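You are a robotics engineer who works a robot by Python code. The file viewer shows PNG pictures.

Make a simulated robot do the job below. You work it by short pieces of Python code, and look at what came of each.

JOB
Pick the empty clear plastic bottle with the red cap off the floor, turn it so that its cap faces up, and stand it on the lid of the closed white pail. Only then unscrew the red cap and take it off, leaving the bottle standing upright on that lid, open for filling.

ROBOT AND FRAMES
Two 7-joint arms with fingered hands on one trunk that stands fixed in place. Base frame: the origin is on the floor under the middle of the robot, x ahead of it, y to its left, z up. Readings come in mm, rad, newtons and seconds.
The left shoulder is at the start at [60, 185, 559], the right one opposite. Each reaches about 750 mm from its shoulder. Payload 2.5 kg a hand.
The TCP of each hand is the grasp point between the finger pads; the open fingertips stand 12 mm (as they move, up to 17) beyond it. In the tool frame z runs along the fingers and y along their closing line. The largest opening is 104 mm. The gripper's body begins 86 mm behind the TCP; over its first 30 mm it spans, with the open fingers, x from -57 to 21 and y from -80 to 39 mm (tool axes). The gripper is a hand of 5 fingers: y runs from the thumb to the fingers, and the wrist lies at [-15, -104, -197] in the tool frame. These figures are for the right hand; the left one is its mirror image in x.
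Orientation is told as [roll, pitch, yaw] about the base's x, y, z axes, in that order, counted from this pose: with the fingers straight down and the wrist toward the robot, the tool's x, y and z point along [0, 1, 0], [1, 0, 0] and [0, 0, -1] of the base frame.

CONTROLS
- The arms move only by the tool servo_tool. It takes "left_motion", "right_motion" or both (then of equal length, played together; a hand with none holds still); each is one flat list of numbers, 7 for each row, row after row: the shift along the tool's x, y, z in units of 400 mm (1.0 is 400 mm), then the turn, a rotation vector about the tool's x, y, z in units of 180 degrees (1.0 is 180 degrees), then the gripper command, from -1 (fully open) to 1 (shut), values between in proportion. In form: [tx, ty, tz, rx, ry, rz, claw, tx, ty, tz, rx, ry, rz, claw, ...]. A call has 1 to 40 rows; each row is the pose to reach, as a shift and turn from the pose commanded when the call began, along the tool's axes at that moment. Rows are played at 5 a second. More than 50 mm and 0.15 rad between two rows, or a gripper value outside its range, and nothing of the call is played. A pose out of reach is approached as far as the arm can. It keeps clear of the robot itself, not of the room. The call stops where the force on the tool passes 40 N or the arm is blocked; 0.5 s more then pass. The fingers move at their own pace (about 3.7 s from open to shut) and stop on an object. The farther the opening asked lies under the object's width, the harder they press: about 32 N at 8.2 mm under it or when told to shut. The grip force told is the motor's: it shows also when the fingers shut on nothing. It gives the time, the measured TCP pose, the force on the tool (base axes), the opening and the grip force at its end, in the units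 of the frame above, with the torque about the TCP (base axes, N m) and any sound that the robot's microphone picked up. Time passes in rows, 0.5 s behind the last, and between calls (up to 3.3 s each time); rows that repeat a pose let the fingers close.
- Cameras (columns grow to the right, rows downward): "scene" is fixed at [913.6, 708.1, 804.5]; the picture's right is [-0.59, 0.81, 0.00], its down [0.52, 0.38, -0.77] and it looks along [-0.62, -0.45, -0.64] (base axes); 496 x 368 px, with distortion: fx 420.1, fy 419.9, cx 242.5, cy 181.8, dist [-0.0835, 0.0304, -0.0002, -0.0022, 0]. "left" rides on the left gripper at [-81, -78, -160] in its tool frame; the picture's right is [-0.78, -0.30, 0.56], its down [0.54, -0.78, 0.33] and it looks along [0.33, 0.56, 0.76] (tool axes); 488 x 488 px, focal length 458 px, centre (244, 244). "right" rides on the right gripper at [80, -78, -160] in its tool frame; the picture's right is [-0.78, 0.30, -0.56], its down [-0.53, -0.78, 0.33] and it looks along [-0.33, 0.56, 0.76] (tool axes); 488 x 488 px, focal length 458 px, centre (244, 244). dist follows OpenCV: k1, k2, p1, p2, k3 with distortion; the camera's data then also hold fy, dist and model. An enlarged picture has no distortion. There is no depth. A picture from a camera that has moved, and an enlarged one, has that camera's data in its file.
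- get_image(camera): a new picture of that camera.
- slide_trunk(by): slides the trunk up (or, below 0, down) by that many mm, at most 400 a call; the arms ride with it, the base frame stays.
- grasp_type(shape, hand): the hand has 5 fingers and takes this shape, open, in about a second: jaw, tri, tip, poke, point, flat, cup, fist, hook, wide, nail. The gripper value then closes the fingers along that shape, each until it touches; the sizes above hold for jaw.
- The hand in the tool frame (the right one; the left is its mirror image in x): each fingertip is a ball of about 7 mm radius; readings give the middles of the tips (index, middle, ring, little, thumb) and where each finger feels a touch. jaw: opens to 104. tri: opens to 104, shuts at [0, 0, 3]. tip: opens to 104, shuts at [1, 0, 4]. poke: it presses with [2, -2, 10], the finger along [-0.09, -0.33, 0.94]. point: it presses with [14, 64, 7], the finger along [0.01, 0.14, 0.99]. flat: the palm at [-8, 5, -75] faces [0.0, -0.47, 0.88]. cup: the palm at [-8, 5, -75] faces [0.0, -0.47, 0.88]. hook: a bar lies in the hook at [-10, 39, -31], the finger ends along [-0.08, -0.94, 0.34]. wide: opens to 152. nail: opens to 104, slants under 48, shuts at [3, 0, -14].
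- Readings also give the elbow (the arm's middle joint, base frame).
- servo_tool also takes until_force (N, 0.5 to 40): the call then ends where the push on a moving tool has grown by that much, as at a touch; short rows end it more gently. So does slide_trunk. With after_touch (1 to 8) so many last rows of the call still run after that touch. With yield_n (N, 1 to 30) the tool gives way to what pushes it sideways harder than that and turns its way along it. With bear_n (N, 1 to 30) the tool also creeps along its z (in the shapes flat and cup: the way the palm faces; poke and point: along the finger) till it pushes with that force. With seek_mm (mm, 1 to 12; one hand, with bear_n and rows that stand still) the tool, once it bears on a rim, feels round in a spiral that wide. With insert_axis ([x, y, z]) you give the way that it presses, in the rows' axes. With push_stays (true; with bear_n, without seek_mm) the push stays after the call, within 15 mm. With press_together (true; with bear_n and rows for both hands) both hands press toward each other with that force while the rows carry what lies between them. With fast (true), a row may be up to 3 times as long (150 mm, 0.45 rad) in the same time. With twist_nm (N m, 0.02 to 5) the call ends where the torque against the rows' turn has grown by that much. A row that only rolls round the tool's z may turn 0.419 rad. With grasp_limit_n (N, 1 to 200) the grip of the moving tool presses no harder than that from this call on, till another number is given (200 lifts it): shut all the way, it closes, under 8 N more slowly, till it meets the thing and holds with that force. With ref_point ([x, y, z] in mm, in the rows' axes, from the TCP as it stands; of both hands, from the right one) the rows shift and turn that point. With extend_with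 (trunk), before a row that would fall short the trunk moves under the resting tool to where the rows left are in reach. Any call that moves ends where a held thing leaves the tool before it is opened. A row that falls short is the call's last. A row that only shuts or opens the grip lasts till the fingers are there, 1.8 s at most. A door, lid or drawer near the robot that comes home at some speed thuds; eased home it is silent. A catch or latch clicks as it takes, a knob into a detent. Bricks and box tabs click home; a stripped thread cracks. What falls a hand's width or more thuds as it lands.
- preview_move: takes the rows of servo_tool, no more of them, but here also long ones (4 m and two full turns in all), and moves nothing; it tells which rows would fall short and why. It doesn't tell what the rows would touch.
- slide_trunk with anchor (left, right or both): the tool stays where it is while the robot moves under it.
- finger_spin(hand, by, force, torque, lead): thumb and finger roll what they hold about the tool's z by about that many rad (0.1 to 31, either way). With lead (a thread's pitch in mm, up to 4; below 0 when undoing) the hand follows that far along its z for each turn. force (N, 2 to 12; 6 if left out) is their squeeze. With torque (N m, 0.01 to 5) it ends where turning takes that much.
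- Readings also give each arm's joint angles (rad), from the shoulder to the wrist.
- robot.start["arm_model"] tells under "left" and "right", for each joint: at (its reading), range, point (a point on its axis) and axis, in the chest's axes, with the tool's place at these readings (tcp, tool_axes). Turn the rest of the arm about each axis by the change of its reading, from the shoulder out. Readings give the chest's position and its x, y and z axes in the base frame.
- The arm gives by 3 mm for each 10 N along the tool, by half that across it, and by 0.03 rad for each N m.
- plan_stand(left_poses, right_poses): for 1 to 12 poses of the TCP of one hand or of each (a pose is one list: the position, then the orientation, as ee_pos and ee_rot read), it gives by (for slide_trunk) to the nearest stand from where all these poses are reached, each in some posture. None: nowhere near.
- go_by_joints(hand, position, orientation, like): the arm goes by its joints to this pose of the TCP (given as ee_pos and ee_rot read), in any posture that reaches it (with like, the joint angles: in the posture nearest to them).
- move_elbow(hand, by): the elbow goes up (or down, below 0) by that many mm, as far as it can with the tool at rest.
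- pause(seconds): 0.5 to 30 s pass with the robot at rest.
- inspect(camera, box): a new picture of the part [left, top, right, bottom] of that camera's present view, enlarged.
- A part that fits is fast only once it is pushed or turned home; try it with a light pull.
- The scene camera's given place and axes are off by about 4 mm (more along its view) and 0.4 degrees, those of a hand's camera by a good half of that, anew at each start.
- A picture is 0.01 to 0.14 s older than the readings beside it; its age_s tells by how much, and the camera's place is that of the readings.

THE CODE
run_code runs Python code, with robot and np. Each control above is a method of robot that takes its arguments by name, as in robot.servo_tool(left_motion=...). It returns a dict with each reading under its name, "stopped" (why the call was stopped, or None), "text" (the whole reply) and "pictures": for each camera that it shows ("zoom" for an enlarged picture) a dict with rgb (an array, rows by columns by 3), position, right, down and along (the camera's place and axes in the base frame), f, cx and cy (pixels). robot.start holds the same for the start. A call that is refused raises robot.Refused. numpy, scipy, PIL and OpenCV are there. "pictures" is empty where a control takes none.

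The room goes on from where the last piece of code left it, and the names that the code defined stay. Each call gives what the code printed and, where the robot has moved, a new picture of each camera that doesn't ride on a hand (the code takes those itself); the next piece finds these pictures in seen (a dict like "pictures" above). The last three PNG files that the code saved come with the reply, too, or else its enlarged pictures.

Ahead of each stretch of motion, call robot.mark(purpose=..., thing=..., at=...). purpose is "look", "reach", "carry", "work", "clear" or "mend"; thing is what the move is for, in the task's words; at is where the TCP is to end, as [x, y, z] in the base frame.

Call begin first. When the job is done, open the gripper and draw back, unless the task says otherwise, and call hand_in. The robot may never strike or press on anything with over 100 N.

Request:
begin()

```text
The code runs in /workdir/runs/start0.
t: 0.0
left_ee_pos: [376.1, 393.8, 437.1]
left_ee_rot: [-0.003, 0.002, -0.001]
left_wrist_force: [-0.9, 0.3, -0.3]
left_wrist_torque: [-0.01, -0.01, 0.02]
left_grip_width: 103.7
left_grasp_force: 0.1
left_shape: jaw
left_fingertips: [[-6.7, 57.3, 3.3], [10.6, 58.6, 4.0], [28.2, 60.5, 0.6], [42.7, 56.9, -19.3], [-0.3, -58.8, 2.0]]
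left_joint angles: [-0.028, 1.216, 0.639, 2.007, 1.293, -1.625, 0.209]
left_elbow: [73.5, 445.9, 478.0]
right_ee_pos: [527.2, 46.7, 431.1]
right_ee_rot: [-0.003, 0.003, 0.0]
right_wrist_force: [0.2, 0.0, 0.4]
right_wrist_torque: [0.01, 0.02, -0.04]
right_grip_width: 103.7
right_grasp_force: 0.0
right_shape: jaw
right_fingertips: [[5.7, 58.1, 2.4], [-10.6, 58.8, 4.0], [-27.3, 58.9, 0.5], [-42.7, 57.3, -19.5], [-0.3, -58.5, 2.3]]
right_joint angles: [1.466, 0.089, -1.161, 1.414, 0.775, -1.696, 1.108]
right_elbow: [330.6, -192.1, 539.3]
trunk travel left (down, up): [-114.0, 736.0]
chest position: [3.2, 0.1, 558.4]
chest axes: [[1.0, 0.0, -0.0034], [0.0, 1.0, -0.0022], [0.0034, 0.0022, 1.0]]
at 0 s; pictures: scene
```

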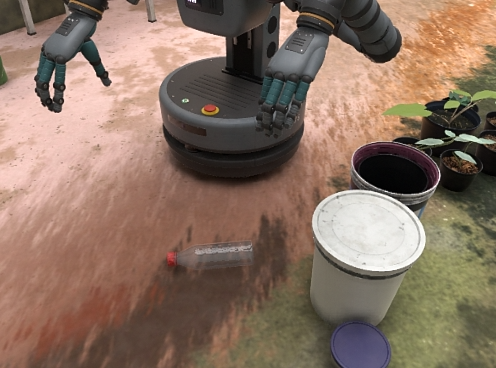

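```python
import json
from PIL import Image
print(robot.start.keys())
print(robot.start['arm_model'])
for k,v in robot.start['pictures']['scene'].items():
    if k!='rgb': print(k,v)
L=robot.get_image(camera='left'); R=robot.get_image(camera='right')
Image.fromarray(L['pictures']['left']['rgb']).resize((976,976)).save('l.png')
Image.fromarray(R['pictures']['right']['rgb']).resize((976,976)).save('r.png')
Image.fromarray(robot.start['pictures']['scene']['rgb']).resize((1488,1104),Image.LANCZOS).save('s.png')
print(L['text'])
for k,v in L['pictures']['left'].items():
    if k!='rgb': print(k,v)
```

```text
dict_keys(['stopped', 'text', 't', 'left_ee_pos', 'left_ee_rot', 'left_wrist_force', 'left_wrist_torque', 'left_grip_width', 'left_grasp_force', 'left_shape', 'left_fingertips', 'left_joint angles', 'left_elbow', 'right_ee_pos', 'right_ee_rot', 'right_wrist_force', 'right_wrist_torque', 'right_grip_width', 'right_grasp_force', 'right_shape', 'right_fingertips', 'right_joint angles', 'right_elbow', 'trunk travel left (down, up)', 'chest position', 'chest axes', 'pictures', 'arm_model'])
{'left': {'at': [-0.02827, 1.21702, 0.63897, 2.00661, 1.29329, -1.62508, 0.20961], 'range': [[-1.15192, 2.96706], [-0.40143, 2.56563], [-2.56563, 2.56563], [0.03491, 2.51327], [-2.86234, 2.86234], [-2.00713, 2.00713], [-3.00197, 3.00197]], 'point': [[58.1, 123.6, 0.4], [58.1, 183.8, 0.6], [57.4, 259.8, -27.3], [72.1, 441.4, -81.6], [139.5, 443.0, -31.5], [268.5, 406.5, 78.6], [301.9, 406.7, 34.8]], 'axis': [[0.0, -1.0, -0.0022], [0.9997, 0.0001, -0.0248], [0.0086, -0.9389, 0.3442], [0.5775, -0.2763, -0.7682], [-0.7437, 0.2101, -0.6346], [-0.1657, -0.9776, -0.1295], [-0.6064, -0.0025, 0.7952]], 'slides': [False, False, False, False, False, False, False], 'tcp': [374.1, 392.2, -118.1], 'tool_axes':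 [[0.0003, 1.0, 0.0034], [1.0, -0.0004, 0.0057], [0.0057, 0.0034, -1.0]]}, 'right': {'at': [1.4666, 0.08919, -1.16012, 1.41284, 0.77528, -1.69594, 1.10898], 'range': [[-1.15192, 2.96706], [-0.40143, 2.56563], [-2.56563, 2.56563], [0.03491, 2.51327], [-2.86234, 2.86234], [-2.00713, 2.00713], [-3.00197, 3.00197]], 'point': [[58.1, -126.0, -0.1], [58.1, -186.2, -0.3], [138.4, -193.4, -8.4], [328.1, -192.0, -19.6], [369.8, -124.2, 7.4], [417.6, 29.6, 71.6], [451.0, 29.7, 27.9]], 'axis': [[0.0, -1.0, -0.0022], [-0.1007, 0.0022, -0.9949], [0.991, -0.0889, -0.1005], [0.0569, -0.3996, 0.9149], [0.2758, 0.887, 0.3703], [0.7122, -0.4473, 0.541], [0.606, 0.003, -0.7954]], 'slides': [False, False, False, False, False, False, False], 'tcp': [523.1, 45.3, -125.0], 'tool_axes': [[-0.0003, 1.0, 0.0035], [1.0, 0.0003, 0.0053], [0.0053, 0.0035, -1.0]]}}
position [913.6 708.1 804.5]
right [-0.5875  0.8092  0.    ]
down [ 0.5199  0.3775 -0.7663]
along [-0.6201 -0.4502 -0.6425]
f 420.1
cx 242.5
cy 181.8
fy 419.9
dist [-0.0835  0.0304 -0.0002 -0.0022  0.    ]
model radial
age_s 0.047
taken
position [299.4 313.9 596.2]
right [-0.2966 -0.7768 -0.5555]
down [-0.7772  0.5343 -0.3323]
along [ 0.555   0.3332 -0.7622]
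f 457.5
cx 244.0
cy 244.0
age_s 0.042
at 0 s; pictures: l.png, r.png, s.png
```

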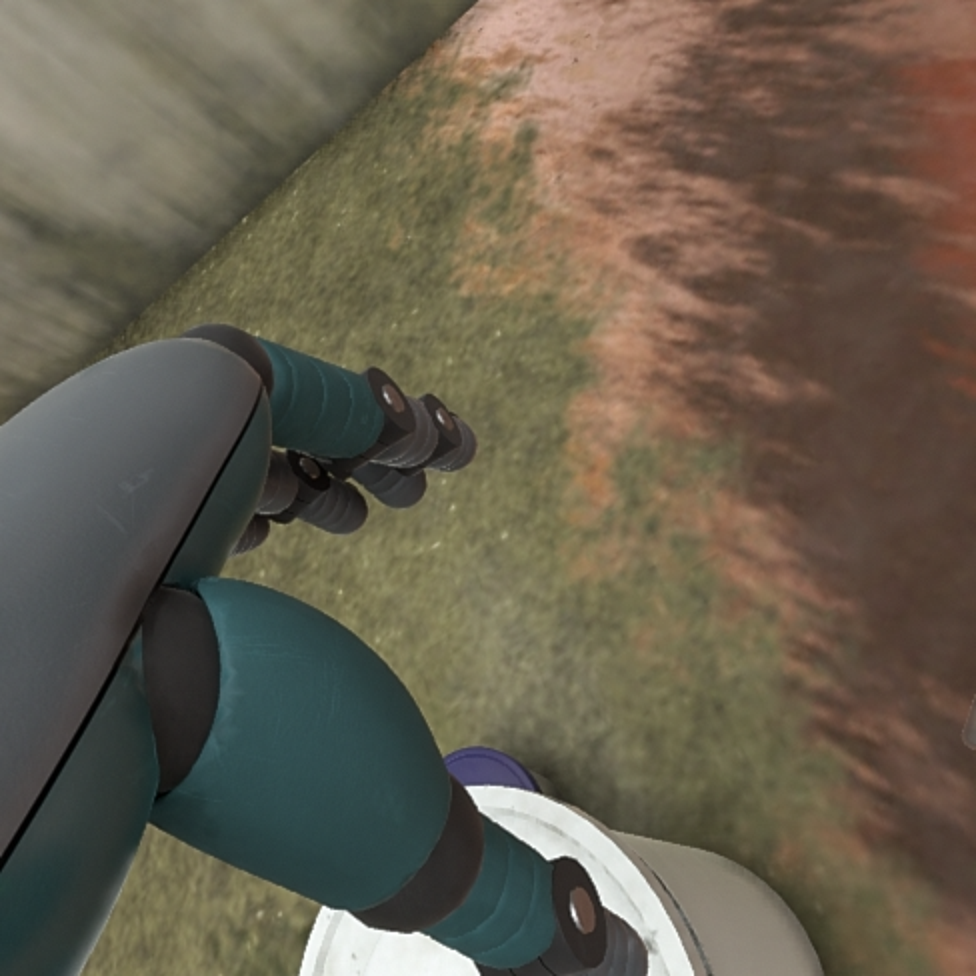

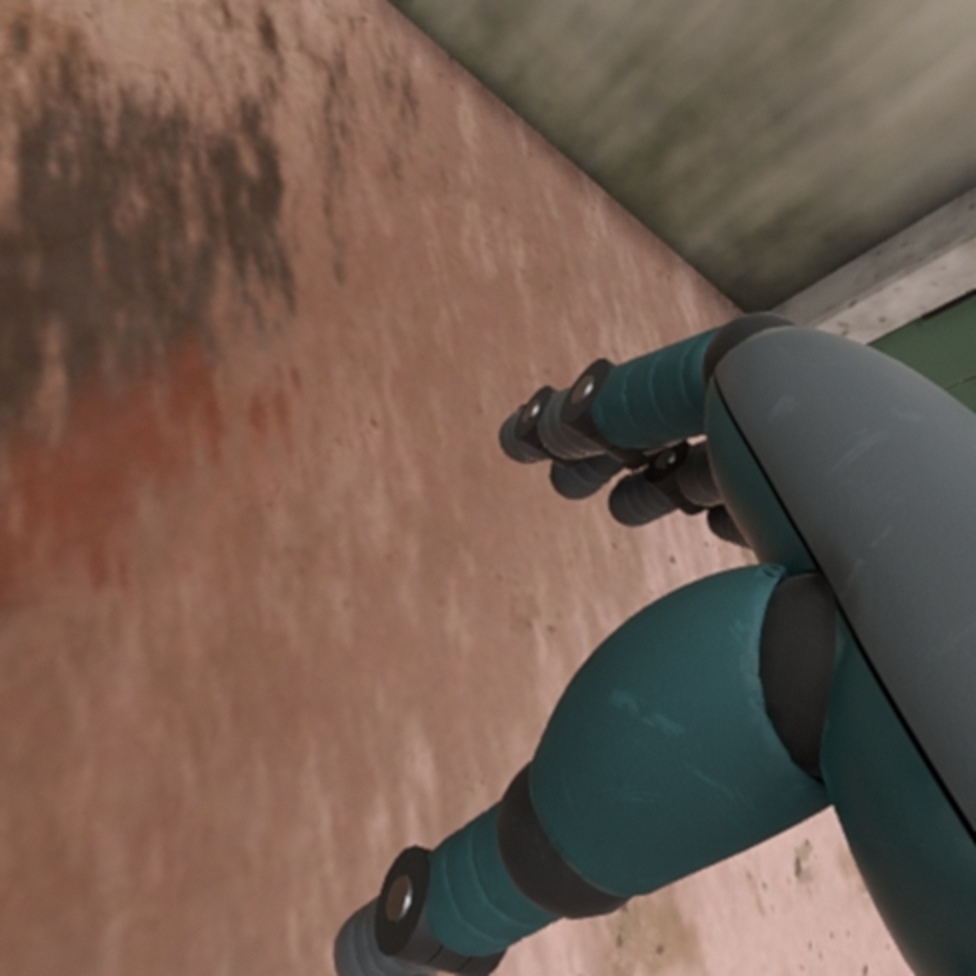

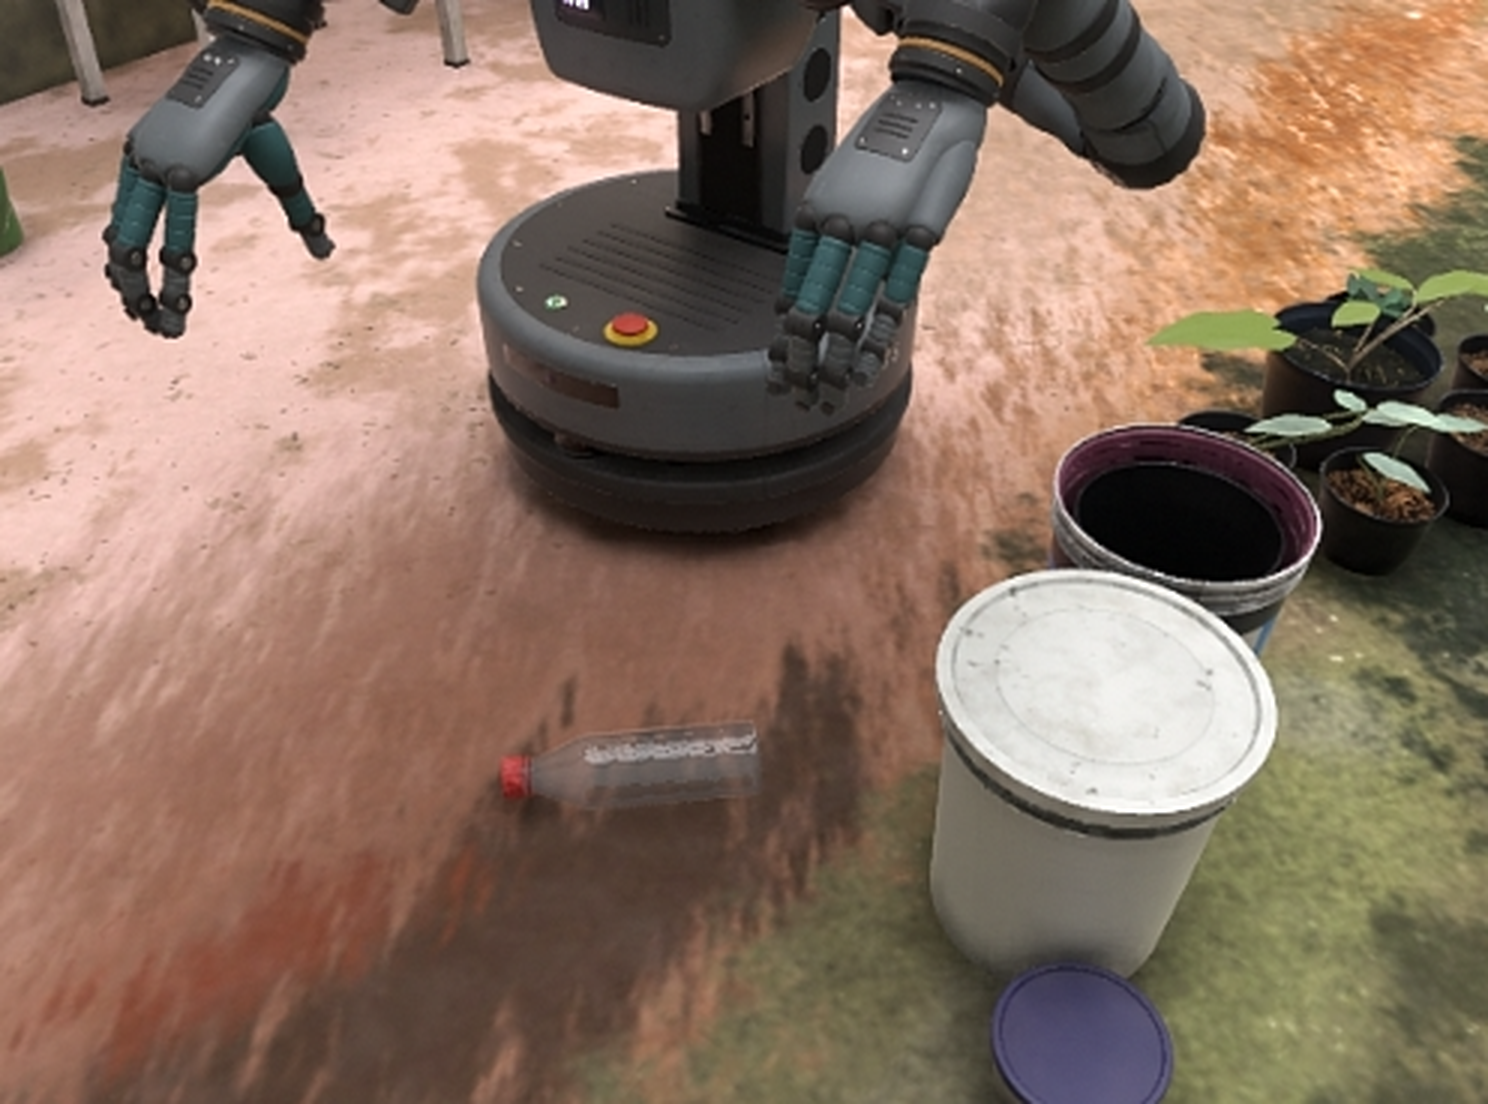

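```python
Z1=robot.inspect(camera='scene',box=[155,220,265,290])
Z2=robot.inspect(camera='scene',box=[290,175,450,345])
for Z,n in ((Z1,'z1'),(Z2,'z2')):
    p=Z['pictures']['zoom']
    print({k:(v if k!='rgb' else v.shape) for k,v in p.items()})
    Image.fromarray(p['rgb']).resize((p['rgb'].shape[1]*2,p['rgb'].shape[0]*2),Image.LANCZOS).save(n+'.png')
```

```text
{'position': array([913.6, 708.1, 804.5]), 'right': array([-0.5875,  0.8092,  0.    ]), 'down': array([ 0.5199,  0.3775, -0.7663]), 'along': array([-0.6201, -0.4502, -0.6425]), 'f': 1880.7, 'cx': 394.2, 'cy': -145.6, 'age_s': 0.047, 'rgb': (369, 496, 3)}
{'position': array([913.6, 708.1, 804.5]), 'right': array([-0.5875,  0.8092,  0.    ]), 'down': array([ 0.5199,  0.3775, -0.7663]), 'along': array([-0.6201, -0.4502, -0.6425]), 'f': 882.0, 'cx': -27.6, 'cy': 14.4, 'age_s': 0.047, 'rgb': (369, 496, 3)}
at 0 s; pictures: z1.png, z2.png
```

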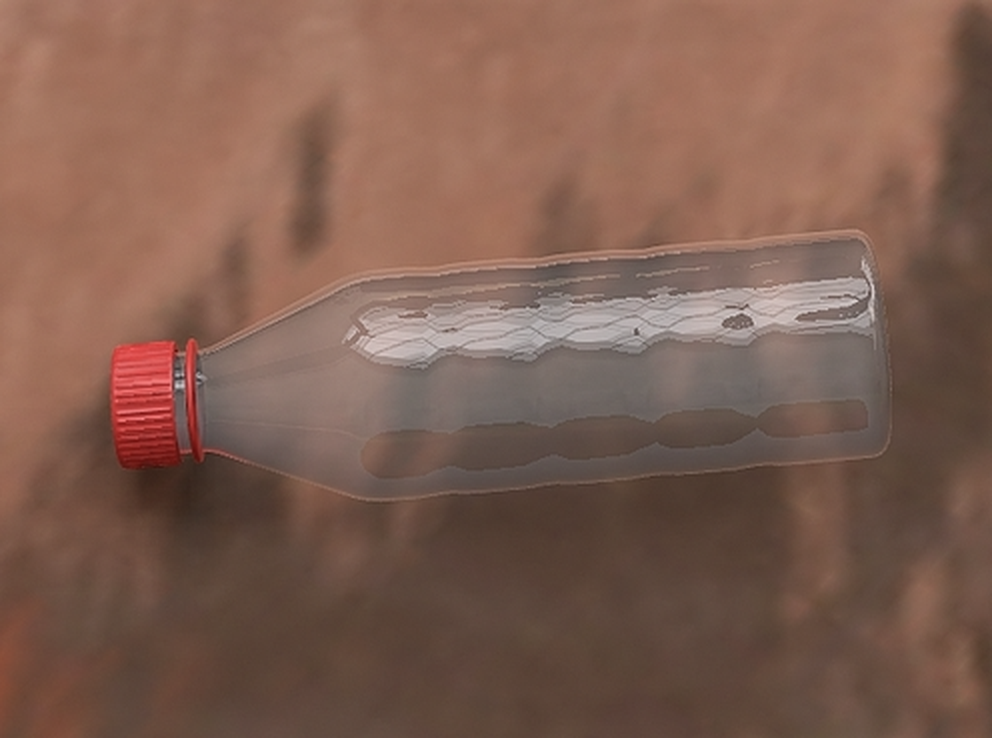

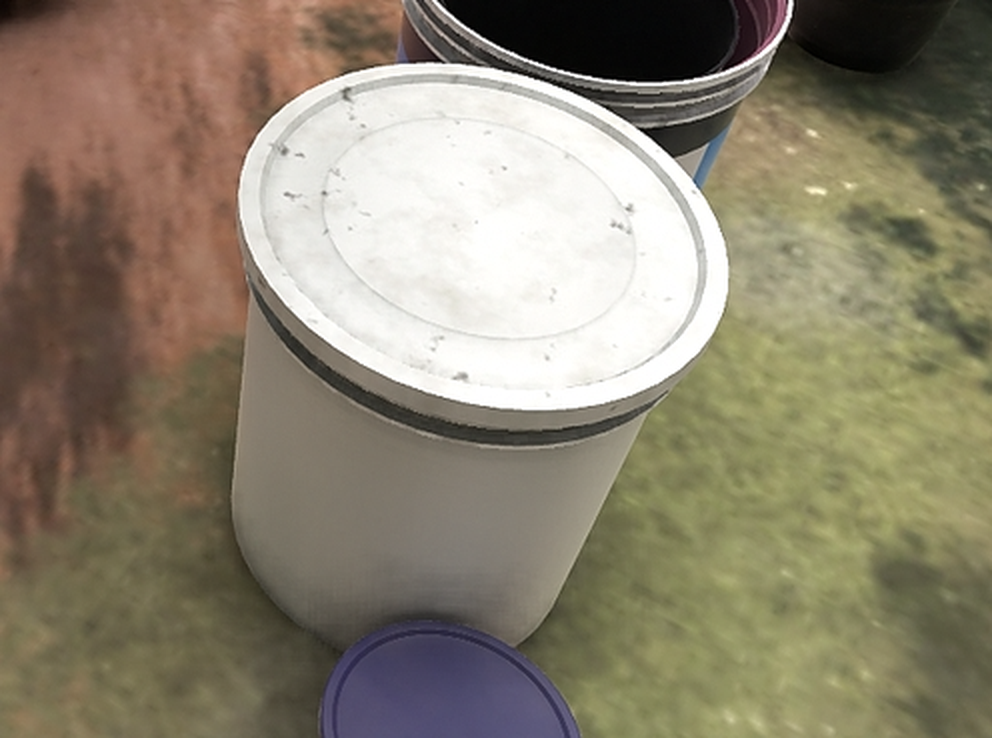

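```python
from scipy.spatial.transform import Rotation as Rot
from scipy.optimize import least_squares
import cv2
np.set_printoptions(precision=3,suppress=True,linewidth=160)
def ray(p,u,v):
    if 'dist' in p and p['dist'] is not None:
        K=np.array([[p['f'],0,p['cx']],[0,p.get('fy',p['f']),p['cy']],[0,0,1]])
        x,y=cv2.undistortPoints(np.array([[[u,v]]],float),K,np.array(p['dist'],float))[0,0]
    else:
        x=(u-p['cx'])/p['f']; y=(v-p['cy'])/p['f']
    d=np.array(p['along'])+x*np.array(p['right'])+y*np.array(p['down'])
    return np.array(p['position'],float),d/np.linalg.norm(d)
def onz(p,u,v,z):
    o,d=ray(p,u,v); return o+d*(z-o[2])/d[2]
def proj(p,X):
    X=np.atleast_2d(X)-np.array(p['position'])
    z=X@np.array(p['along']); x=X@np.array(p['right'])/z; y=X@np.array(p['down'])/z
    if 'dist' in p and p['dist'] is not None:
        k1,k2,p1,p2,k3=p['dist']; r2=x*x+y*y; k=1+k1*r2+k2*r2**2+k3*r2**3
        x,y=x*k+2*p1*x*y+p2*(r2+2*x*x), y*k+p1*(r2+2*y*y)+2*p2*x*y
    return np.stack([p['cx']+p['f']*x,p['cy']+p.get('fy',p['f'])*y],1)
z1=Z1['pictures']['zoom']; z2=Z2['pictures']['zoom']; l0=L['pictures']['left']
def s2(u,v): return (u+.5)/2-.5,(v+.5)/2-.5
for z in (30,31,32):
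    print(z,[onz(z1,*s2(*q),z) for q in [(113,407),(178,402),(195,400),(365,387),(880,343)]])
# radius
o,d1=ray(z1,*s2(600,253)); o,d2=ray(z1,*s2(618,480))
c=onz(z1,*s2(609,366),31); print('diam',np.arccos(d1@d2)*np.linalg.norm(c-o))
o,d1=ray(z1,*s2(145,342)); o,d2=ray(z1,*s2(152,467))
c=onz(z1,*s2(148,404),31); print('cap diam',np.arccos(d1@d2)*np.linalg.norm(c-o))
# pail lid outer top edge
pts=[(238,205),(255,140),(300,95),(360,70),(430,63),(520,75),(600,105),(670,155),(715,220),(729,275),(715,335),(670,382),(600,406),(540,411),(460,403),(380,376),(310,331),(260,273)]
for z in (220,240,250,260,280):
    P=np.array([onz(z2,*s2(*q),z) for q in pts])
    r=least_squares(lambda a:np.hypot(P[:,0]-a[0],P[:,1]-a[1])-a[2],[400,500,100])
    print(z,r.x,np.abs(r.fun).max())
    lp=[(468,786),(520,789),(570,810),(620,849),(660,900),(690,965),(322,910),(302,960)]
    P=np.array([onz(l0,*s2(*q),z) for q in lp]); print('  ',np.hypot(P[:,0]-r.x[0],P[:,1]-r.x[1])-r.x[2])
bp=[(233,520),(245,565),(275,607),(320,640),(530,640),(550,612)]
P=np.array([onz(z2,*s2(*q),0) for q in bp]); r=least_squares(lambda a:np.hypot(P[:,0]-a[0],P[:,1]-a[1])-a[2],[400,500,100]); print(r.x,r.fun)
```

```text
30 [array([500.909, 189.307,  30.   ]), array([489.656, 201.957,  30.   ]), array([486.536, 205.112,  30.   ]), array([456.958, 238.399,  30.   ]), array([364.807, 339.719,  30.   ])]
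31 [array([501.442, 189.977,  31.   ]), array([490.203, 202.611,  31.   ]), array([487.087, 205.761,  31.   ]), array([457.547, 239.006,  31.   ]), array([365.516, 340.195,  31.   ])]
32 [array([501.975, 190.646,  32.   ]), array([490.75 , 203.264,  32.   ]), array([487.639, 206.411,  32.   ]), array([458.137, 239.612,  32.   ]), array([366.225, 340.671,  32.   ])]
diam 59.45163712601304
cap diam 32.35864959784252
220 [315.867 575.051 109.022] 1.0131538579732933
   [14.027 11.468  7.94   4.349  0.826 -3.621 13.69  13.246]
240 [336.319 579.604 105.292] 0.9784864898035863
   [ -2.09    2.149   5.476   8.935  11.415  12.383 -17.153 -17.442]
250 [346.546 581.88  103.427] 0.9611528040858275
   [ -7.561   0.394   7.129  13.782  18.779  21.896 -32.53  -32.699]
260 [356.772 584.156 101.562] 0.9438191584276865
   [-10.716   0.885  10.753  20.188  27.304  32.194 -47.839 -47.826]
280 [377.225 588.709  97.831] 0.9091517525232007
   [ -8.68    8.815  23.475  36.995  47.168  54.611 -77.552 -76.406]
[327.014 578.516  86.856] [-0.431  0.611  0.515 -0.886  0.625 -0.434]
at 0 s; pictures: none, as the robot has not moved
```

```python
R0=np.array([[0,1,0],[1,0,0],[0,0,-1]],float).T
def Rm(rpy): return Rot.from_euler('xyz',rpy).as_matrix()@R0
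def rpy(Rx): return Rot.from_matrix(Rx@R0.T).as_euler('xyz')
AM=robot.start['arm_model']
def fk(hand,q,chest=np.array([3.2,0.1,558.4]),allp=False):
    m=AM[hand]; Rr=np.eye(3); t=np.zeros(3); P=[]
    for i in range(7):
        a=np.array(m['axis'][i]); a=a/np.linalg.norm(a); p=np.array(m['point'][i])
        P.append(Rr@p+t+chest)
        Ri=Rot.from_rotvec(a*(q[i]-m['at'][i])).as_matrix()
        t=t+Rr@(p-Ri@p); Rr=Rr@Ri
    pos=Rr@np.array(m['tcp'])+t+chest; Ro=Rr@np.array(m['tool_axes']).T
    return (pos,Ro,np.array(P)) if allp else (pos,Ro)
from scipy.optimize import minimize
rg=np.array(AM['right']['range'])
best=None
for k in range(15):
    q0=np.random.uniform(rg[:,0],rg[:,1])
    r=minimize(lambda q:np.linalg.norm((fk('right',q)[0]-[326,577,0])[:2]),q0,bounds=rg)
    if best is None or r.fun<best.fun: best=r
print('right TCP nearest to pail axis',best.fun,fk('right',best.x)[0],best.x)
pb,Rb=fk('right',best.x)
for y in (380,410,450,500,520):
    print(y,robot.plan_stand(right_poses=[[320,y,400,*rpy(Rb)]])['text'])
s0=robot.start['pictures']['scene']
def s3(u,v): return (u+.5)/3-.5,(v+.5)/3-.5
op=[(1055,480),(1090,437),(1160,424),(1240,443),(1305,490),(1322,535),(1290,575),(1220,586),(1140,567),(1075,525)]
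for z in (160,180,200,220,240):
    P=np.array([onz(s0,*s3(*q),z) for q in op]); r=least_squares(lambda a:np.hypot(P[:,0]-a[0],P[:,1]-a[1])-a[2],[100,500,100]); print('open pail',z,r.x)
for z in (60,90,120): print('purple',onz(s0,*s3(1082,1040),z), onz(l0,*s2(480,748),z))
for z in (150,250,350): print('leaf',onz(s0,*s3(1150,342),z))
```

```text
right TCP nearest to pail axis 160.17662488303802 [319.909 416.939 544.558] [ 1.51  -0.401 -1.571  1.21   1.683  0.163 -0.874]
380 by: -100.0
410 by: None
450 by: None
500 by: None
520 by: None
open pail 160 [ 13.276 533.509 110.208]
open pail 180 [ 41.215 538.927 106.788]
open pail 200 [ 69.154 544.345 103.368]
open pail 220 [ 97.092 549.762  99.948]
open pail 240 [125.031 555.18   96.528]
purple [458.    655.329  60.   ] [511.879 623.764  60.   ]
purple [476.359 657.456  90.   ] [499.991 606.428  90.   ]
purple [494.717 659.582 120.   ] [488.103 589.091 120.   ]
leaf [-232.653  406.728  150.   ]
leaf [-57.519 452.774 250.   ]
leaf [117.615 498.82  350.   ]
at 0 s; pictures: scene
```

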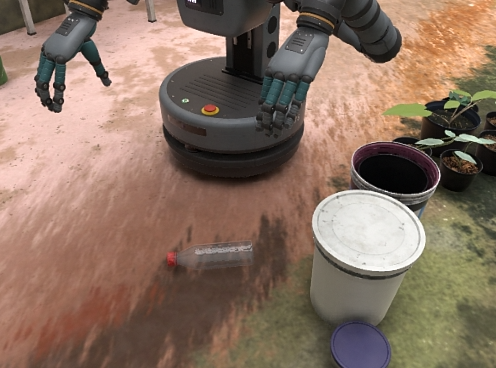

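```python
lg=np.array(AM['left']['range'])
def ik(pos,Rt,q0,dz=0,hand='left',w=0.02):
    ch=np.array([3.2,0.1,558.4+dz]); mid=lg.mean(1); half=(lg[:,1]-lg[:,0])/2
    def f(q):
        p,Ro=fk(hand,q,ch)
        return np.r_[(p-pos)/100,Rot.from_matrix(Ro@Rt.T).as_rotvec()*2,w*((q-mid)/half)**3]
    r=least_squares(f,np.clip(q0,lg[:,0]+1e-3,lg[:,1]-1e-3),bounds=(lg[:,0],lg[:,1]),max_nfev=60)
    return r.x,np.linalg.norm(r.fun[:6])*100,np.minimum(r.x-lg[:,0],lg[:,1]-r.x).min()
q0=np.array(AM['left']['at'])
base=np.array([365.,340,30]); top=np.array([501.,189.5,30]); ax=(top-base)/np.linalg.norm(top-base)
G=base+ax*105; G[2]=28
yawG=np.arctan2(-ax[1],-ax[0])-np.pi/2; RG=Rm([0,0,yawG]); print(G,np.degrees(yawG))
qg,e,m=ik(G,RG,q0); print(qg,e,m,fk('left',qg,allp=True)[2][[3,5]])
def Rside(phi):
    z=np.array([np.cos(phi),np.sin(phi),0]); x=np.array([0,0,-1.]); return np.c_[x,np.cross(z,x),z]
B=np.array([315,550,225.])
for dz in (0,100,200):
  for ph in (-20,0,20,40):
    q,e,m=ik(B+[0,0,105],Rside(np.radians(ph)),qg,dz); print(dz,ph,q,round(e,1),round(m,2),fk('left',q,np.array([3,0,558+dz]),allp=True)[2][[3,5]].round().tolist())
for dz in (0,100,200,300):
    print('dz',dz)
    qs,_,_=ik(B+[0,0,195],Rm([0,0,0.7]),q0,dz)
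    for sg in (1,-1):
        q=qs.copy(); out=[]
        for y in range(40,40+sg*181,sg*20):
            q,e,m=ik(B+[0,0,195],Rm([0,0,np.radians(y)]),q,dz); out.append((y,round(e),round(m,2)))
            if e>5: break
        print(out)
```

```text
[435.398 262.096  28.   ] 42.102685695033415
[ 0.17   0.41  -0.537  1.314 -0.201 -1.068  1.374] 0.0021934141325232813 0.8116673530248241 [[121.54  282.731 314.225]
 [347.807 203.123 225.214]]
0 -20 [-0.864  0.677  0.707  1.473  0.236  0.504  2.306] 0.0 0.29 [[-82.0, 363.0, 415.0], [94.0, 519.0, 315.0]]
0 0 [-0.65   0.33   0.791  1.778  0.792  0.079  1.44 ] 0.0 0.5 [[-79.0, 285.0, 350.0], [118.0, 445.0, 315.0]]
0 20 [-0.18  -0.108  0.992  1.928 -0.007 -0.173  1.669] 0.0 0.29 [[24.0, 172.0, 291.0], [165.0, 384.0, 315.0]]
0 40 [-0.168 -0.048  0.683  1.905 -1.284 -0.694  2.863] 0.0 0.14 [[32.0, 184.0, 289.0], [231.0, 343.0, 315.0]]
100 -20 [-0.603  0.877  0.041  0.986  0.803  0.911  1.935] 0.0 0.55 [[-19.0, 392.0, 506.0], [94.0, 519.0, 315.0]]
100 0 [-0.534  0.383  0.565  1.344  0.566  0.441  1.644] 0.0 0.62 [[-49.0, 295.0, 438.0], [118.0, 445.0, 315.0]]
100 20 [-0.188 -0.055  0.919  1.5    0.353  0.23   1.341] 0.0 0.35 [[23.0, 185.0, 390.0], [165.0, 384.0, 315.0]]
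100 40 [ 0.016 -0.219  0.954  1.663 -1.57  -0.377  3.002] 27.6 0.0 [[78.0, 141.0, 392.0], [227.0, 346.0, 353.0]]
200 -20 [-0.018  0.631  0.203  0.155  0.051  1.177  2.17 ] 20.6 0.12 [[78.0, 347.0, 543.0], [94.0, 501.0, 339.0]]
200 0 [-0.16   0.512  0.129  0.507  0.629  0.952  1.781] 0.0 0.47 [[44.0, 319.0, 525.0], [118.0, 445.0, 315.0]]
200 20 [-0.044  0.116  0.879  0.813  0.181  0.689  1.538] 0.1 0.52 [[63.0, 231.0, 492.0], [165.0, 384.0, 315.0]]
200 40 [ 0.067 -0.183  1.046  1.43  -1.57  -0.29   3.002] 66.0 0.0 [[90.0, 152.0, 491.0], [221.0, 355.0, 407.0]]
dz 0
[(40, 0, np.float64(0.38)), (60, 0, np.float64(0.28)), (80, 0, np.float64(0.14)), (100, 0, np.float64(0.03)), (120, 0, np.float64(0.44)), (140, 0, np.float64(0.36)), (160, 0, np.float64(0.25)), (180, 0, np.float64(0.09)), (200, 6, np.float64(0.0))]
[(40, 0, np.float64(0.38)), (20, 0, np.float64(0.43)), (0, 0, np.float64(0.41)), (-20, 0, np.float64(0.35)), (-40, 0, np.float64(0.27)), (-60, 0, np.float64(0.21)), (-80, 8, np.float64(0.0))]
dz 100
[(40, 0, np.float64(0.58)), (60, 0, np.float64(0.48)), (80, 0, np.float64(0.35)), (100, 0, np.float64(0.27)), (120, 0, np.float64(0.2)), (140, 0, np.float64(0.11)), (160, 0, np.float64(0.07)), (180, 0, np.float64(0.03)), (200, 2, np.float64(0.0)), (220, 13, np.float64(0.0))]
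[(40, 0, np.float64(0.58)), (20, 0, np.float64(0.62)), (0, 0, np.float64(0.6)), (-20, 0, np.float64(0.54)), (-40, 0, np.float64(0.46)), (-60, 0, np.float64(0.28)), (-80, 6, np.float64(0.05))]
dz 200
[(40, 0, np.float64(0.77)), (60, 0, np.float64(0.67)), (80, 0, np.float64(0.56)), (100, 0, np.float64(0.58)), (120, 0, np.float64(0.45)), (140, 0, np.float64(0.35)), (160, 0, np.float64(0.29)), (180, 0, np.float64(0.21)), (200, 13, np.float64(0.12))]
[(40, 0, np.float64(0.77)), (20, 0, np.float64(0.8)), (0, 0, np.float64(0.78)), (-20, 0, np.float64(0.72)), (-40, 0, np.float64(0.58)), (-60, 3, np.float64(0.14)), (-80, 17, np.float64(0.12))]
dz 300
[(40, 0, np.float64(0.86)), (60, 0, np.float64(0.85)), (80, 0, np.float64(0.8)), (100, 0, np.float64(0.62)), (120, 0, np.float64(0.54)), (140, 0, np.float64(0.63)), (160, 1, np.float64(0.17)), (180, 20, np.float64(0.12))]
[(40, 0, np.float64(0.86)), (20, 0, np.float64(0.96)), (0, 0, np.float64(0.96)), (-20, 0, np.float64(0.66)), (-40, 8, np.float64(0.13))]
at 0 s; pictures: none, as the robot has not moved
```

```python
from scipy.spatial.transform import Slerp
S={'last':robot.start}
def cur(hand='left'):
    r=S['last']; return np.array(r[hand+'_ee_pos'],float),Rm(r[hand+'_ee_rot'])
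def rows_of(poses,hand='left',basep=None):
    p0,Ra=basep if basep is not None else cur(hand); out=[]
    for p,Rr,c in poses:
        out+=list(Ra.T@(np.array(p)-p0)/400)+list(Rot.from_matrix(Ra.T@Rr).as_rotvec()/np.pi)+[c]
    return [float(x) for x in out]
def ease(n):
    t=np.arange(1,n+1)/n; return 0.5*t+0.5*(3*t**2-2*t**3)
def path(ctrl,Rb,c,hand='left',step=35,rstep=0.11,start=None,rwin=(0,1),n=None):
    p0,Ra=start if start is not None else cur(hand)
    C=np.array([p0]+[np.array(x,float) for x in ctrl])
    def bez(s):
        P=C.copy()
        while len(P)>1: P=P[:-1]*(1-s)+P[1:]*s
        return P[0]
    ss=np.linspace(0,1,200); PP=np.array([bez(s) for s in ss]); d=np.r_[0,np.cumsum(np.linalg.norm(np.diff(PP,axis=0),axis=1))]
    rv=Rot.from_matrix(Ra.T@Rb).as_rotvec()
    if n is None: n=int(max(1,np.ceil(d[-1]/step),np.ceil(np.linalg.norm(rv)/rstep/(rwin[1]-rwin[0]))))
    out=[]
    for e in ease(n):
        s=np.interp(e*d[-1],d,ss) if d[-1]>0 else e
        k=np.clip((e-rwin[0])/(rwin[1]-rwin[0]),0,1)
        out.append((bez(s),Ra@Rot.from_rotvec(rv*k).as_matrix(),c))
    return out
def show(r,hand='left'):
    print('stopped:',r['stopped'])
    for ln in r['text'].split('\n'):
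        if not ln.startswith(('right_' if hand=='left' else 'left_','chest axes')): print(ln)
def go(poses,hand='left',quiet=False,**kw):
    r=robot.servo_tool(**{hand+'_motion':rows_of(poses,hand)},**kw); S['last']=r
    if not quiet: show(r,hand)
    return r
def claw(w): return float(np.clip(1-2*w/104,-1,1))
def snap(cam,name,k=2):
    p=robot.get_image(camera=cam)['pictures'][cam]
    Image.fromarray(p['rgb']).resize((p['rgb'].shape[1]*k,p['rgb'].shape[0]*k),Image.LANCZOS).save(name); return p
def zoom(cam,box,name,k=2):
    p=robot.inspect(camera=cam,box=[int(b) for b in box])['pictures']['zoom']
    if name: Image.fromarray(p['rgb']).resize((p['rgb'].shape[1]*k,p['rgb'].shape[0]*k),Image.LANCZOS).save(name)
    return p
pre=G+[0,0,95]
P=path([[435,270,380],pre],RG,-1)
print(robot.preview_move(left_motion=rows_of(P+[(G,RG,-1)]))['text'])
robot.mark(purpose='reach',thing='the clear plastic bottle with the red cap',at=G.tolist())
go(P)
l1=snap('left','l.png')
```

```text
every row is in reach
left fingertips at the last pose, as now bent (base frame): [[484.0, 298.0, 26.0], [473.0, 311.0, 25.0], [462.0, 324.0, 29.0], [450.0, 333.0, 48.0], [393.0, 224.0, 26.0]]
stopped: None
t: 3.5
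left_ee_pos: [435.4, 263.5, 124.3]
left_ee_rot: [0.003, -0.001, 0.735]
left_wrist_force: [0.3, -1.0, 0.2]
left_wrist_torque: [-0.01, 0.0, 0.01]
left_grip_width: 103.6
left_grasp_force: 0.1
left_shape: jaw
left_fingertips: [[-6.7, 57.3, 3.3], [10.6, 58.6, 4.0], [28.2, 60.5, 0.6], [42.7, 56.9, -19.3], [-0.3, -58.8, 2.0]]
left_joint angles: [0.243, 0.641, -0.632, 1.73, 0.019, -1.41, 1.393]
left_elbow: [126.7, 336.2, 344.1]
left joints allow a turn about the tool's z of: [1.222, -2.094]
trunk travel left (down, up): [-114.0, 736.0]
chest position: [2.3, 0.7, 558.3]
at 4 s; pictures: scene, l.png
```

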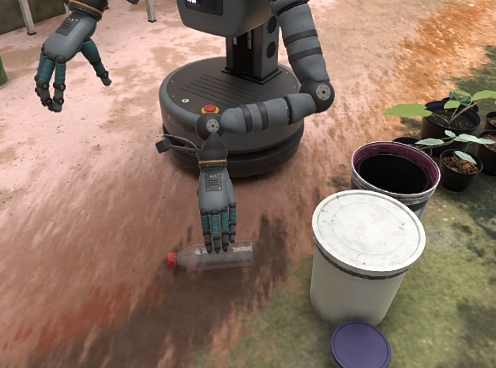

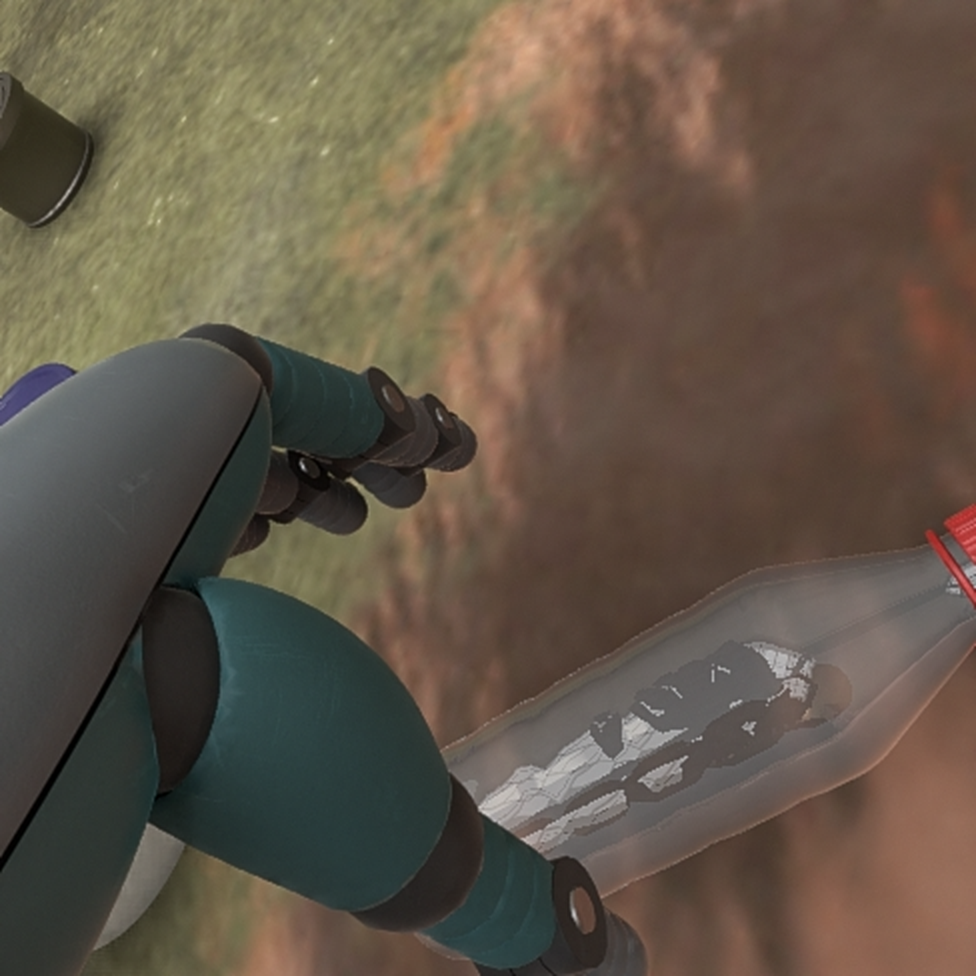

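```python
def linedist(o,d,c,a):
    n=np.cross(d,a); return abs((o-c)@n)/np.linalg.norm(n)
eL=[(445,749),(520,706),(600,659),(740,577),(605,896),(690,857),(740,833),(860,775)]
eS=[(380,270),(600,252),(850,229),(390,500),(620,480),(870,457)]
nrm=np.array([-ax[1],ax[0],0])
for nm,cam,E in (('left',l1,eL),('scene',z1,eS)):
    def f(a):
        c=np.r_[G[:2],a[2]]+nrm*a[0]; aa=Rot.from_rotvec([0,0,a[1]]).apply(ax)
        return [linedist(*ray(cam,*s2(*q)),c,aa)-a[2] for q in E]
    r=least_squares(f,[0,0,30]); print(nm,r.x,r.fun)
print((onz(l1,*s2(929,532),30)-base)@ax,(onz(z1,*s2(191,339),30)-base)@ax)
```

```text
left [-1.345  0.002 29.62 ] [ 0.077 -0.116 -0.024  0.063 -0.172  0.16   0.107 -0.095]
scene [-0.31   0.007 29.979] [ 0.016 -0.213  0.197 -0.145  0.101  0.044]
188.15693417403014 182.9114338729595
at 4 s; pictures: none, as the robot has not moved
```

```python
G2=G+nrm*(-1.1); G2[2]=29
P=path([G2],RG,claw(82),step=18)
r=go(P,quiet=True); print(r['stopped'],r['left_ee_pos'],r['left_wrist_force'],r['left_grip_width'])
r=robot.servo_tool(left_motion=[0,0,0,0,0,0,1],grasp_limit_n=14); S['last']=r; show(r)
l2=snap('left','l.png')
zz=zoom('scene',[155,200,275,290],'z1.png')
```

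```text
None [434.2, 262.9, 28.2] [-0.2, 0.0, 0.0] 82.2
stopped: None
t: 7.5
left_ee_pos: [434.4, 263.0, 28.6]
left_ee_rot: [0.003, -0.001, 0.735]
left_wrist_force: [-0.9, 0.6, 0.1]
left_mean force: [-0.07, -0.05, -0.11]
left_wrist_torque: [-0.01, -0.02, 0.02]
left_grip_width: 46.7
left_grasp_force: 14.3
left_shape: jaw
left_fingertips: [[-5.8, 26.0, 3.2], [10.4, 25.3, 4.7], [27.5, 25.5, -0.3], [41.5, 24.9, -11.6], [-1.6, -39.4, 3.6]]
left_touch: [[-7.1, 21.8, 2.0], [11.5, 21.3, 1.8], [26.8, 20.6, -0.8], -, [0.0, -34.0, -0.6]]
left_joint angles: [0.244, 0.494, -0.71, 1.316, -0.126, -1.093, 1.499]
left_elbow: [133.3, 300.7, 327.1]
left joints allow a turn about the tool's z of: [1.047, -1.222]
trunk travel left (down, up): [-114.0, 736.0]
chest position: [1.8, 1.3, 560.5]
at 7 s; pictures: scene, l.png, z1.png
```

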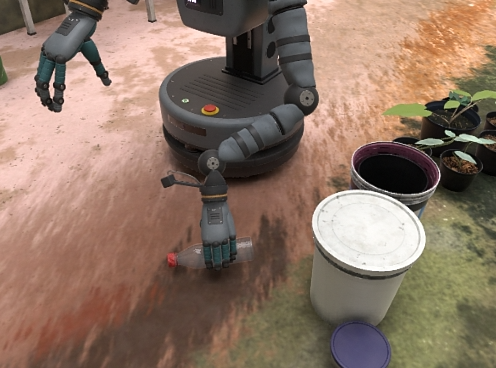

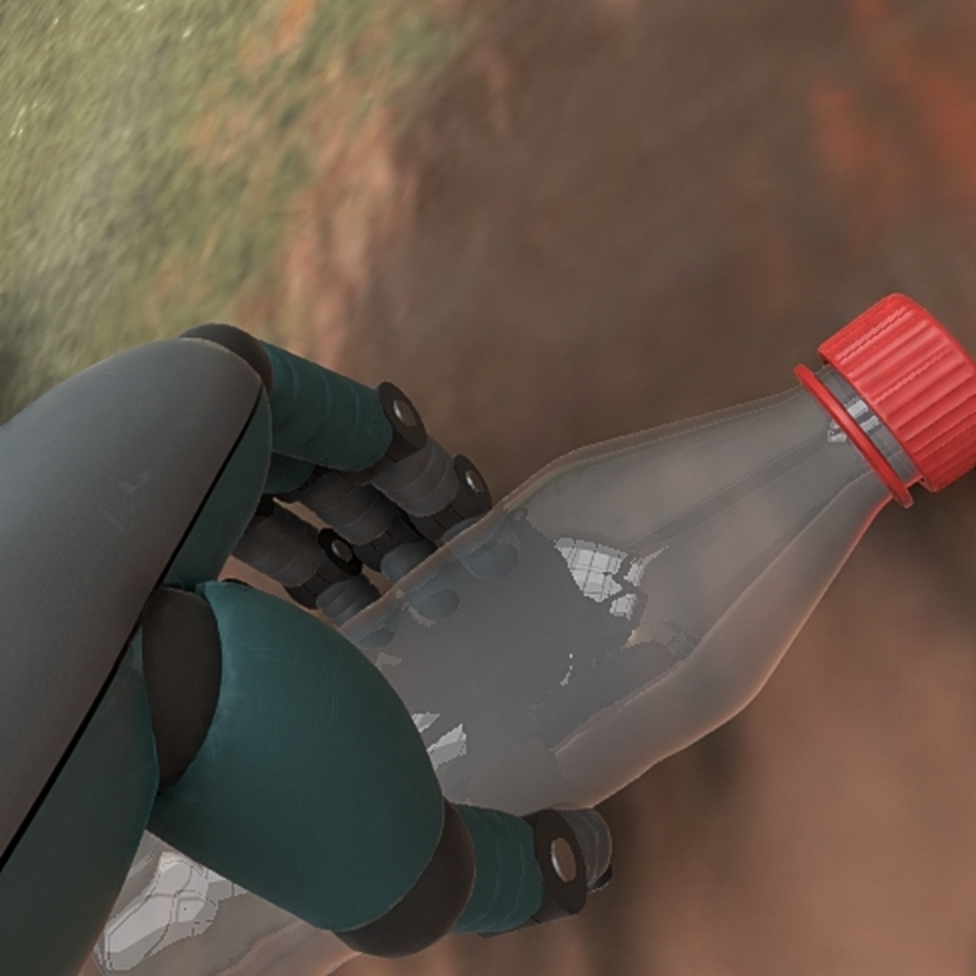

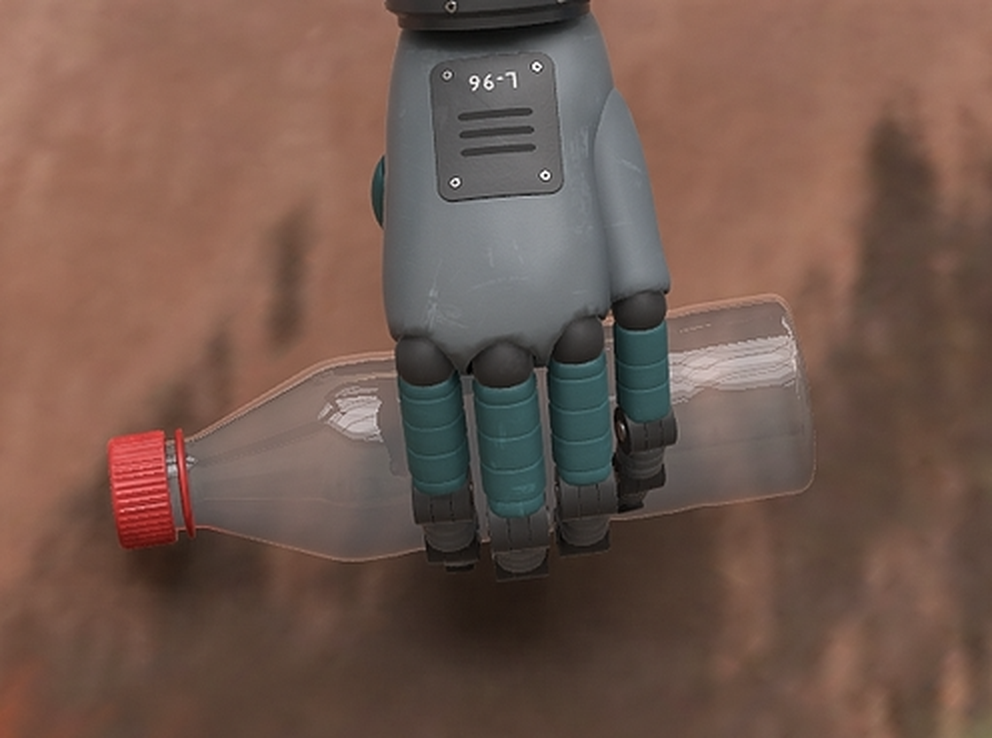

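```python
B=np.array([314,552,225.])
robot.mark(purpose='carry',thing='the clear plastic bottle, cap up, to the lid of the white pail',at=(B+[0,0,105]).tolist())
r=robot.slide_trunk(by=170); S['last']=r; show(r)
l3=snap('left','l.png')
RP=Rside(np.radians(10))
pp=B+[0,0,105+35]
P=path([[420,300,370],[350,450,400],pp],RP,1,step=25,rstep=0.1,rwin=(0,0.9))
print(len(P),robot.preview_move(left_motion=rows_of(P+[(B+[0,0,100],RP,1)]))['text'])
for p,Rr,c in P:
    b=p+Rr@[105,0,0]; w=p+Rr@[15,-104,-197]
    print(p.round(),'base',b.round(),round(np.hypot(b[0]-326,b[1]-577)),'wrist',w.round())
```

```text
stopped: None
t: 10.2
left_ee_pos: [435.6, 262.3, 197.0]
left_ee_rot: [0.003, -0.001, 0.735]
left_wrist_force: [0.2, 0.1, -0.5]
left_wrist_torque: [0.01, 0.01, -0.01]
left_grip_width: 45.6
left_grasp_force: 14.1
left_shape: jaw
left_fingertips: [[-5.8, 26.0, 3.2], [11.0, 25.3, 3.0], [27.5, 25.5, -0.3], [43.0, 23.9, -12.3], [-0.3, -39.3, 3.2]]
left_touch: [[-7.3, 22.6, 2.3], [10.9, 20.9, 1.4], [26.2, 19.3, -0.4], -, [0.5, -34.8, -1.2]]
left_joint angles: [0.251, 0.504, -0.73, 1.318, -0.117, -1.094, 1.511]
left_elbow: [134.7, 303.4, 497.1]
trunk travel left (down, up): [-284.0, 566.0]
chest position: [2.5, 1.5, 727.9]
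21 every row is in reach
left fingertips at the last pose, as now bent (base frame): [[313.0, 578.0, 330.0], [313.0, 577.0, 313.0], [309.0, 578.0, 296.0], [298.0, 574.0, 281.0], [323.0, 514.0, 325.0]]
[435. 265. 208.] base [362. 341. 203.] 239 wrist [340. 207. 401.]
[433. 268. 220.] base [359. 342. 211.] 237 wrist [329. 211. 410.]
[431. 273. 235.] base [355. 344. 219.] 235 wrist [317. 216. 418.]
[428. 280. 251.] base [352. 347. 227.] 231 wrist [303. 223. 427.]
[425. 288. 268.] base [347. 352. 236.] 227 wrist [287. 230. 435.]
[420. 298. 286.] base [343. 357. 245.] 220 wrist [271. 239. 442.]
[414. 311. 303.] base [339. 365. 253.] 213 wrist [255. 249. 446.]
[408. 325. 319.] base [336. 374. 261.] 203 wrist [238. 260. 449.]
[401. 342. 334.] base [332. 385. 267.] 192 wrist [222. 272. 448.]
[392. 360. 347.] base [329. 397. 272.] 180 wrist [207. 285. 445.]
[384. 380. 358.] base [327. 411. 275.] 166 wrist [193. 298. 439.]
[375. 400. 366.] base [325. 426. 277.] 151 wrist [181. 311. 431.]
[366. 421. 372.] base [324. 441. 278.] 136 wrist [171. 324. 421.]
[357. 442. 376.] base [324. 457. 277.] 120 wrist [163. 336. 410.]
[349. 462. 378.] base [324. 472. 276.] 105 wrist [158. 348. 397.]
[341. 481. 378.] base [325. 488. 274.] 89 wrist [154. 359. 384.]
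[334. 499. 377.] base [326. 502. 272.] 75 wrist [152. 370. 371.]
[327. 516. 374.] base [327. 516. 269.] 61 wrist [152. 379. 359.]
[322. 530. 371.] base [322. 530. 266.] 47 wrist [146. 393. 356.]
[318. 542. 368.] base [318. 542. 263.] 36 wrist [142. 406. 353.]
[314. 552. 365.] base [314. 552. 260.] 28 wrist [138. 415. 350.]
at 10 s; pictures: scene, l.png
```

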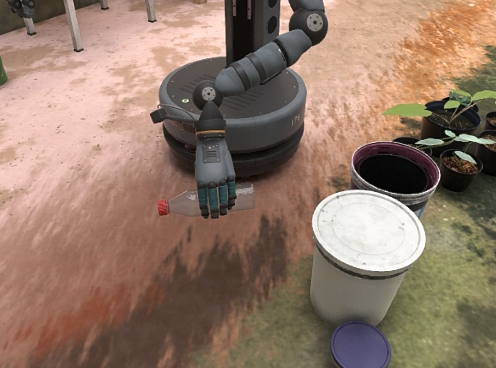

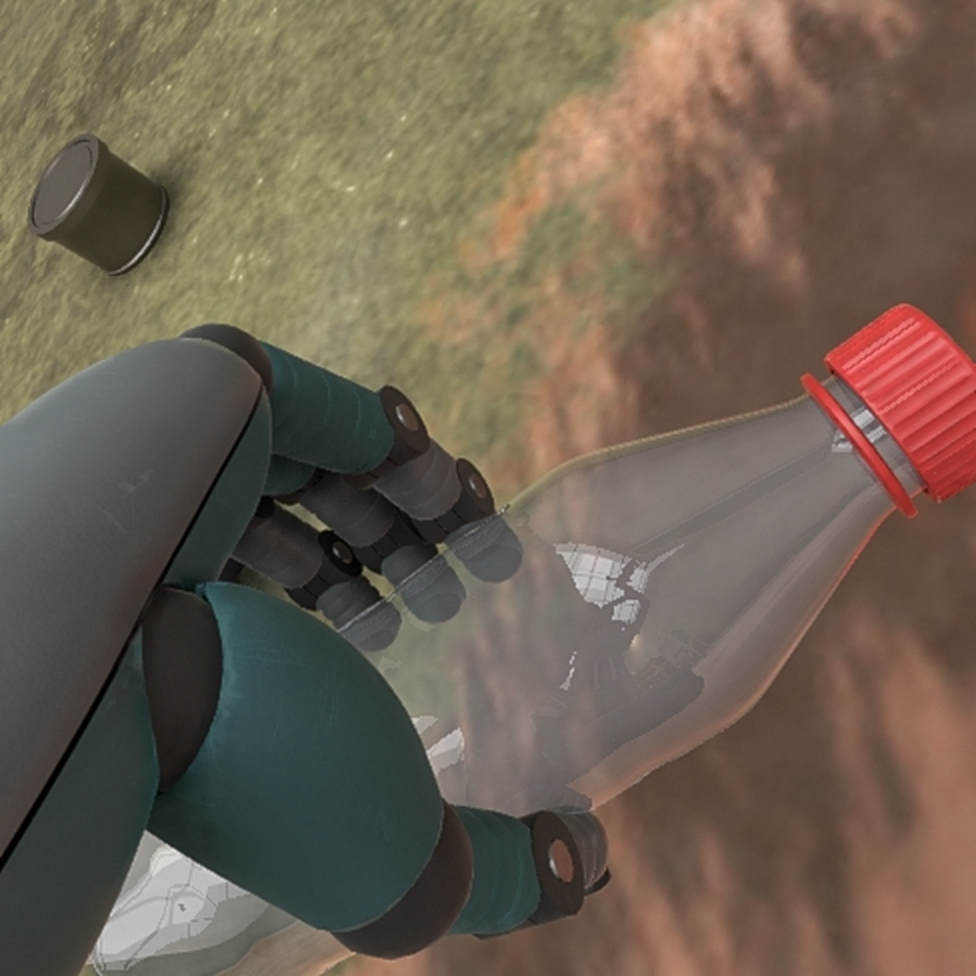

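```python
go(P,grasp_limit_n=10)
l4=snap('left','l.png')
z4=zoom('scene',[300,80,450,260],'z1.png')
```

```text
stopped: None
t: 15.5
left_ee_pos: [312.6, 553.2, 362.5]
left_ee_rot: [-1.573, 0.004, 1.745]
left_wrist_force: [0.1, 0.2, -0.4]
left_wrist_torque: [-0.03, -0.01, 0.01]
left_grip_width: 46.7
left_grasp_force: 9.9
left_shape: jaw
left_fingertips: [[-5.8, 26.0, 3.2], [11.0, 25.3, 3.0], [27.7, 25.5, -0.3], [43.1, 23.3, -11.9], [0.3, -41.0, 3.3]]
left_touch: [[-5.3, 20.9, 2.3], [10.1, 19.5, 2.9], [27.2, 20.0, -0.7], -, [-0.3, -36.3, -1.4]]
left_joint angles: [-0.099, 0.003, 1.115, 1.241, -0.656, 0.492, 2.267]
left_elbow: [42.5, 203.4, 457.9]
left joints allow a turn about the tool's z of: [0.698, -1.222]
trunk travel left (down, up): [-284.0, 566.0]
chest position: [3.3, 2.0, 729.4]
at 16 s; pictures: scene, l.png, z1.png
```

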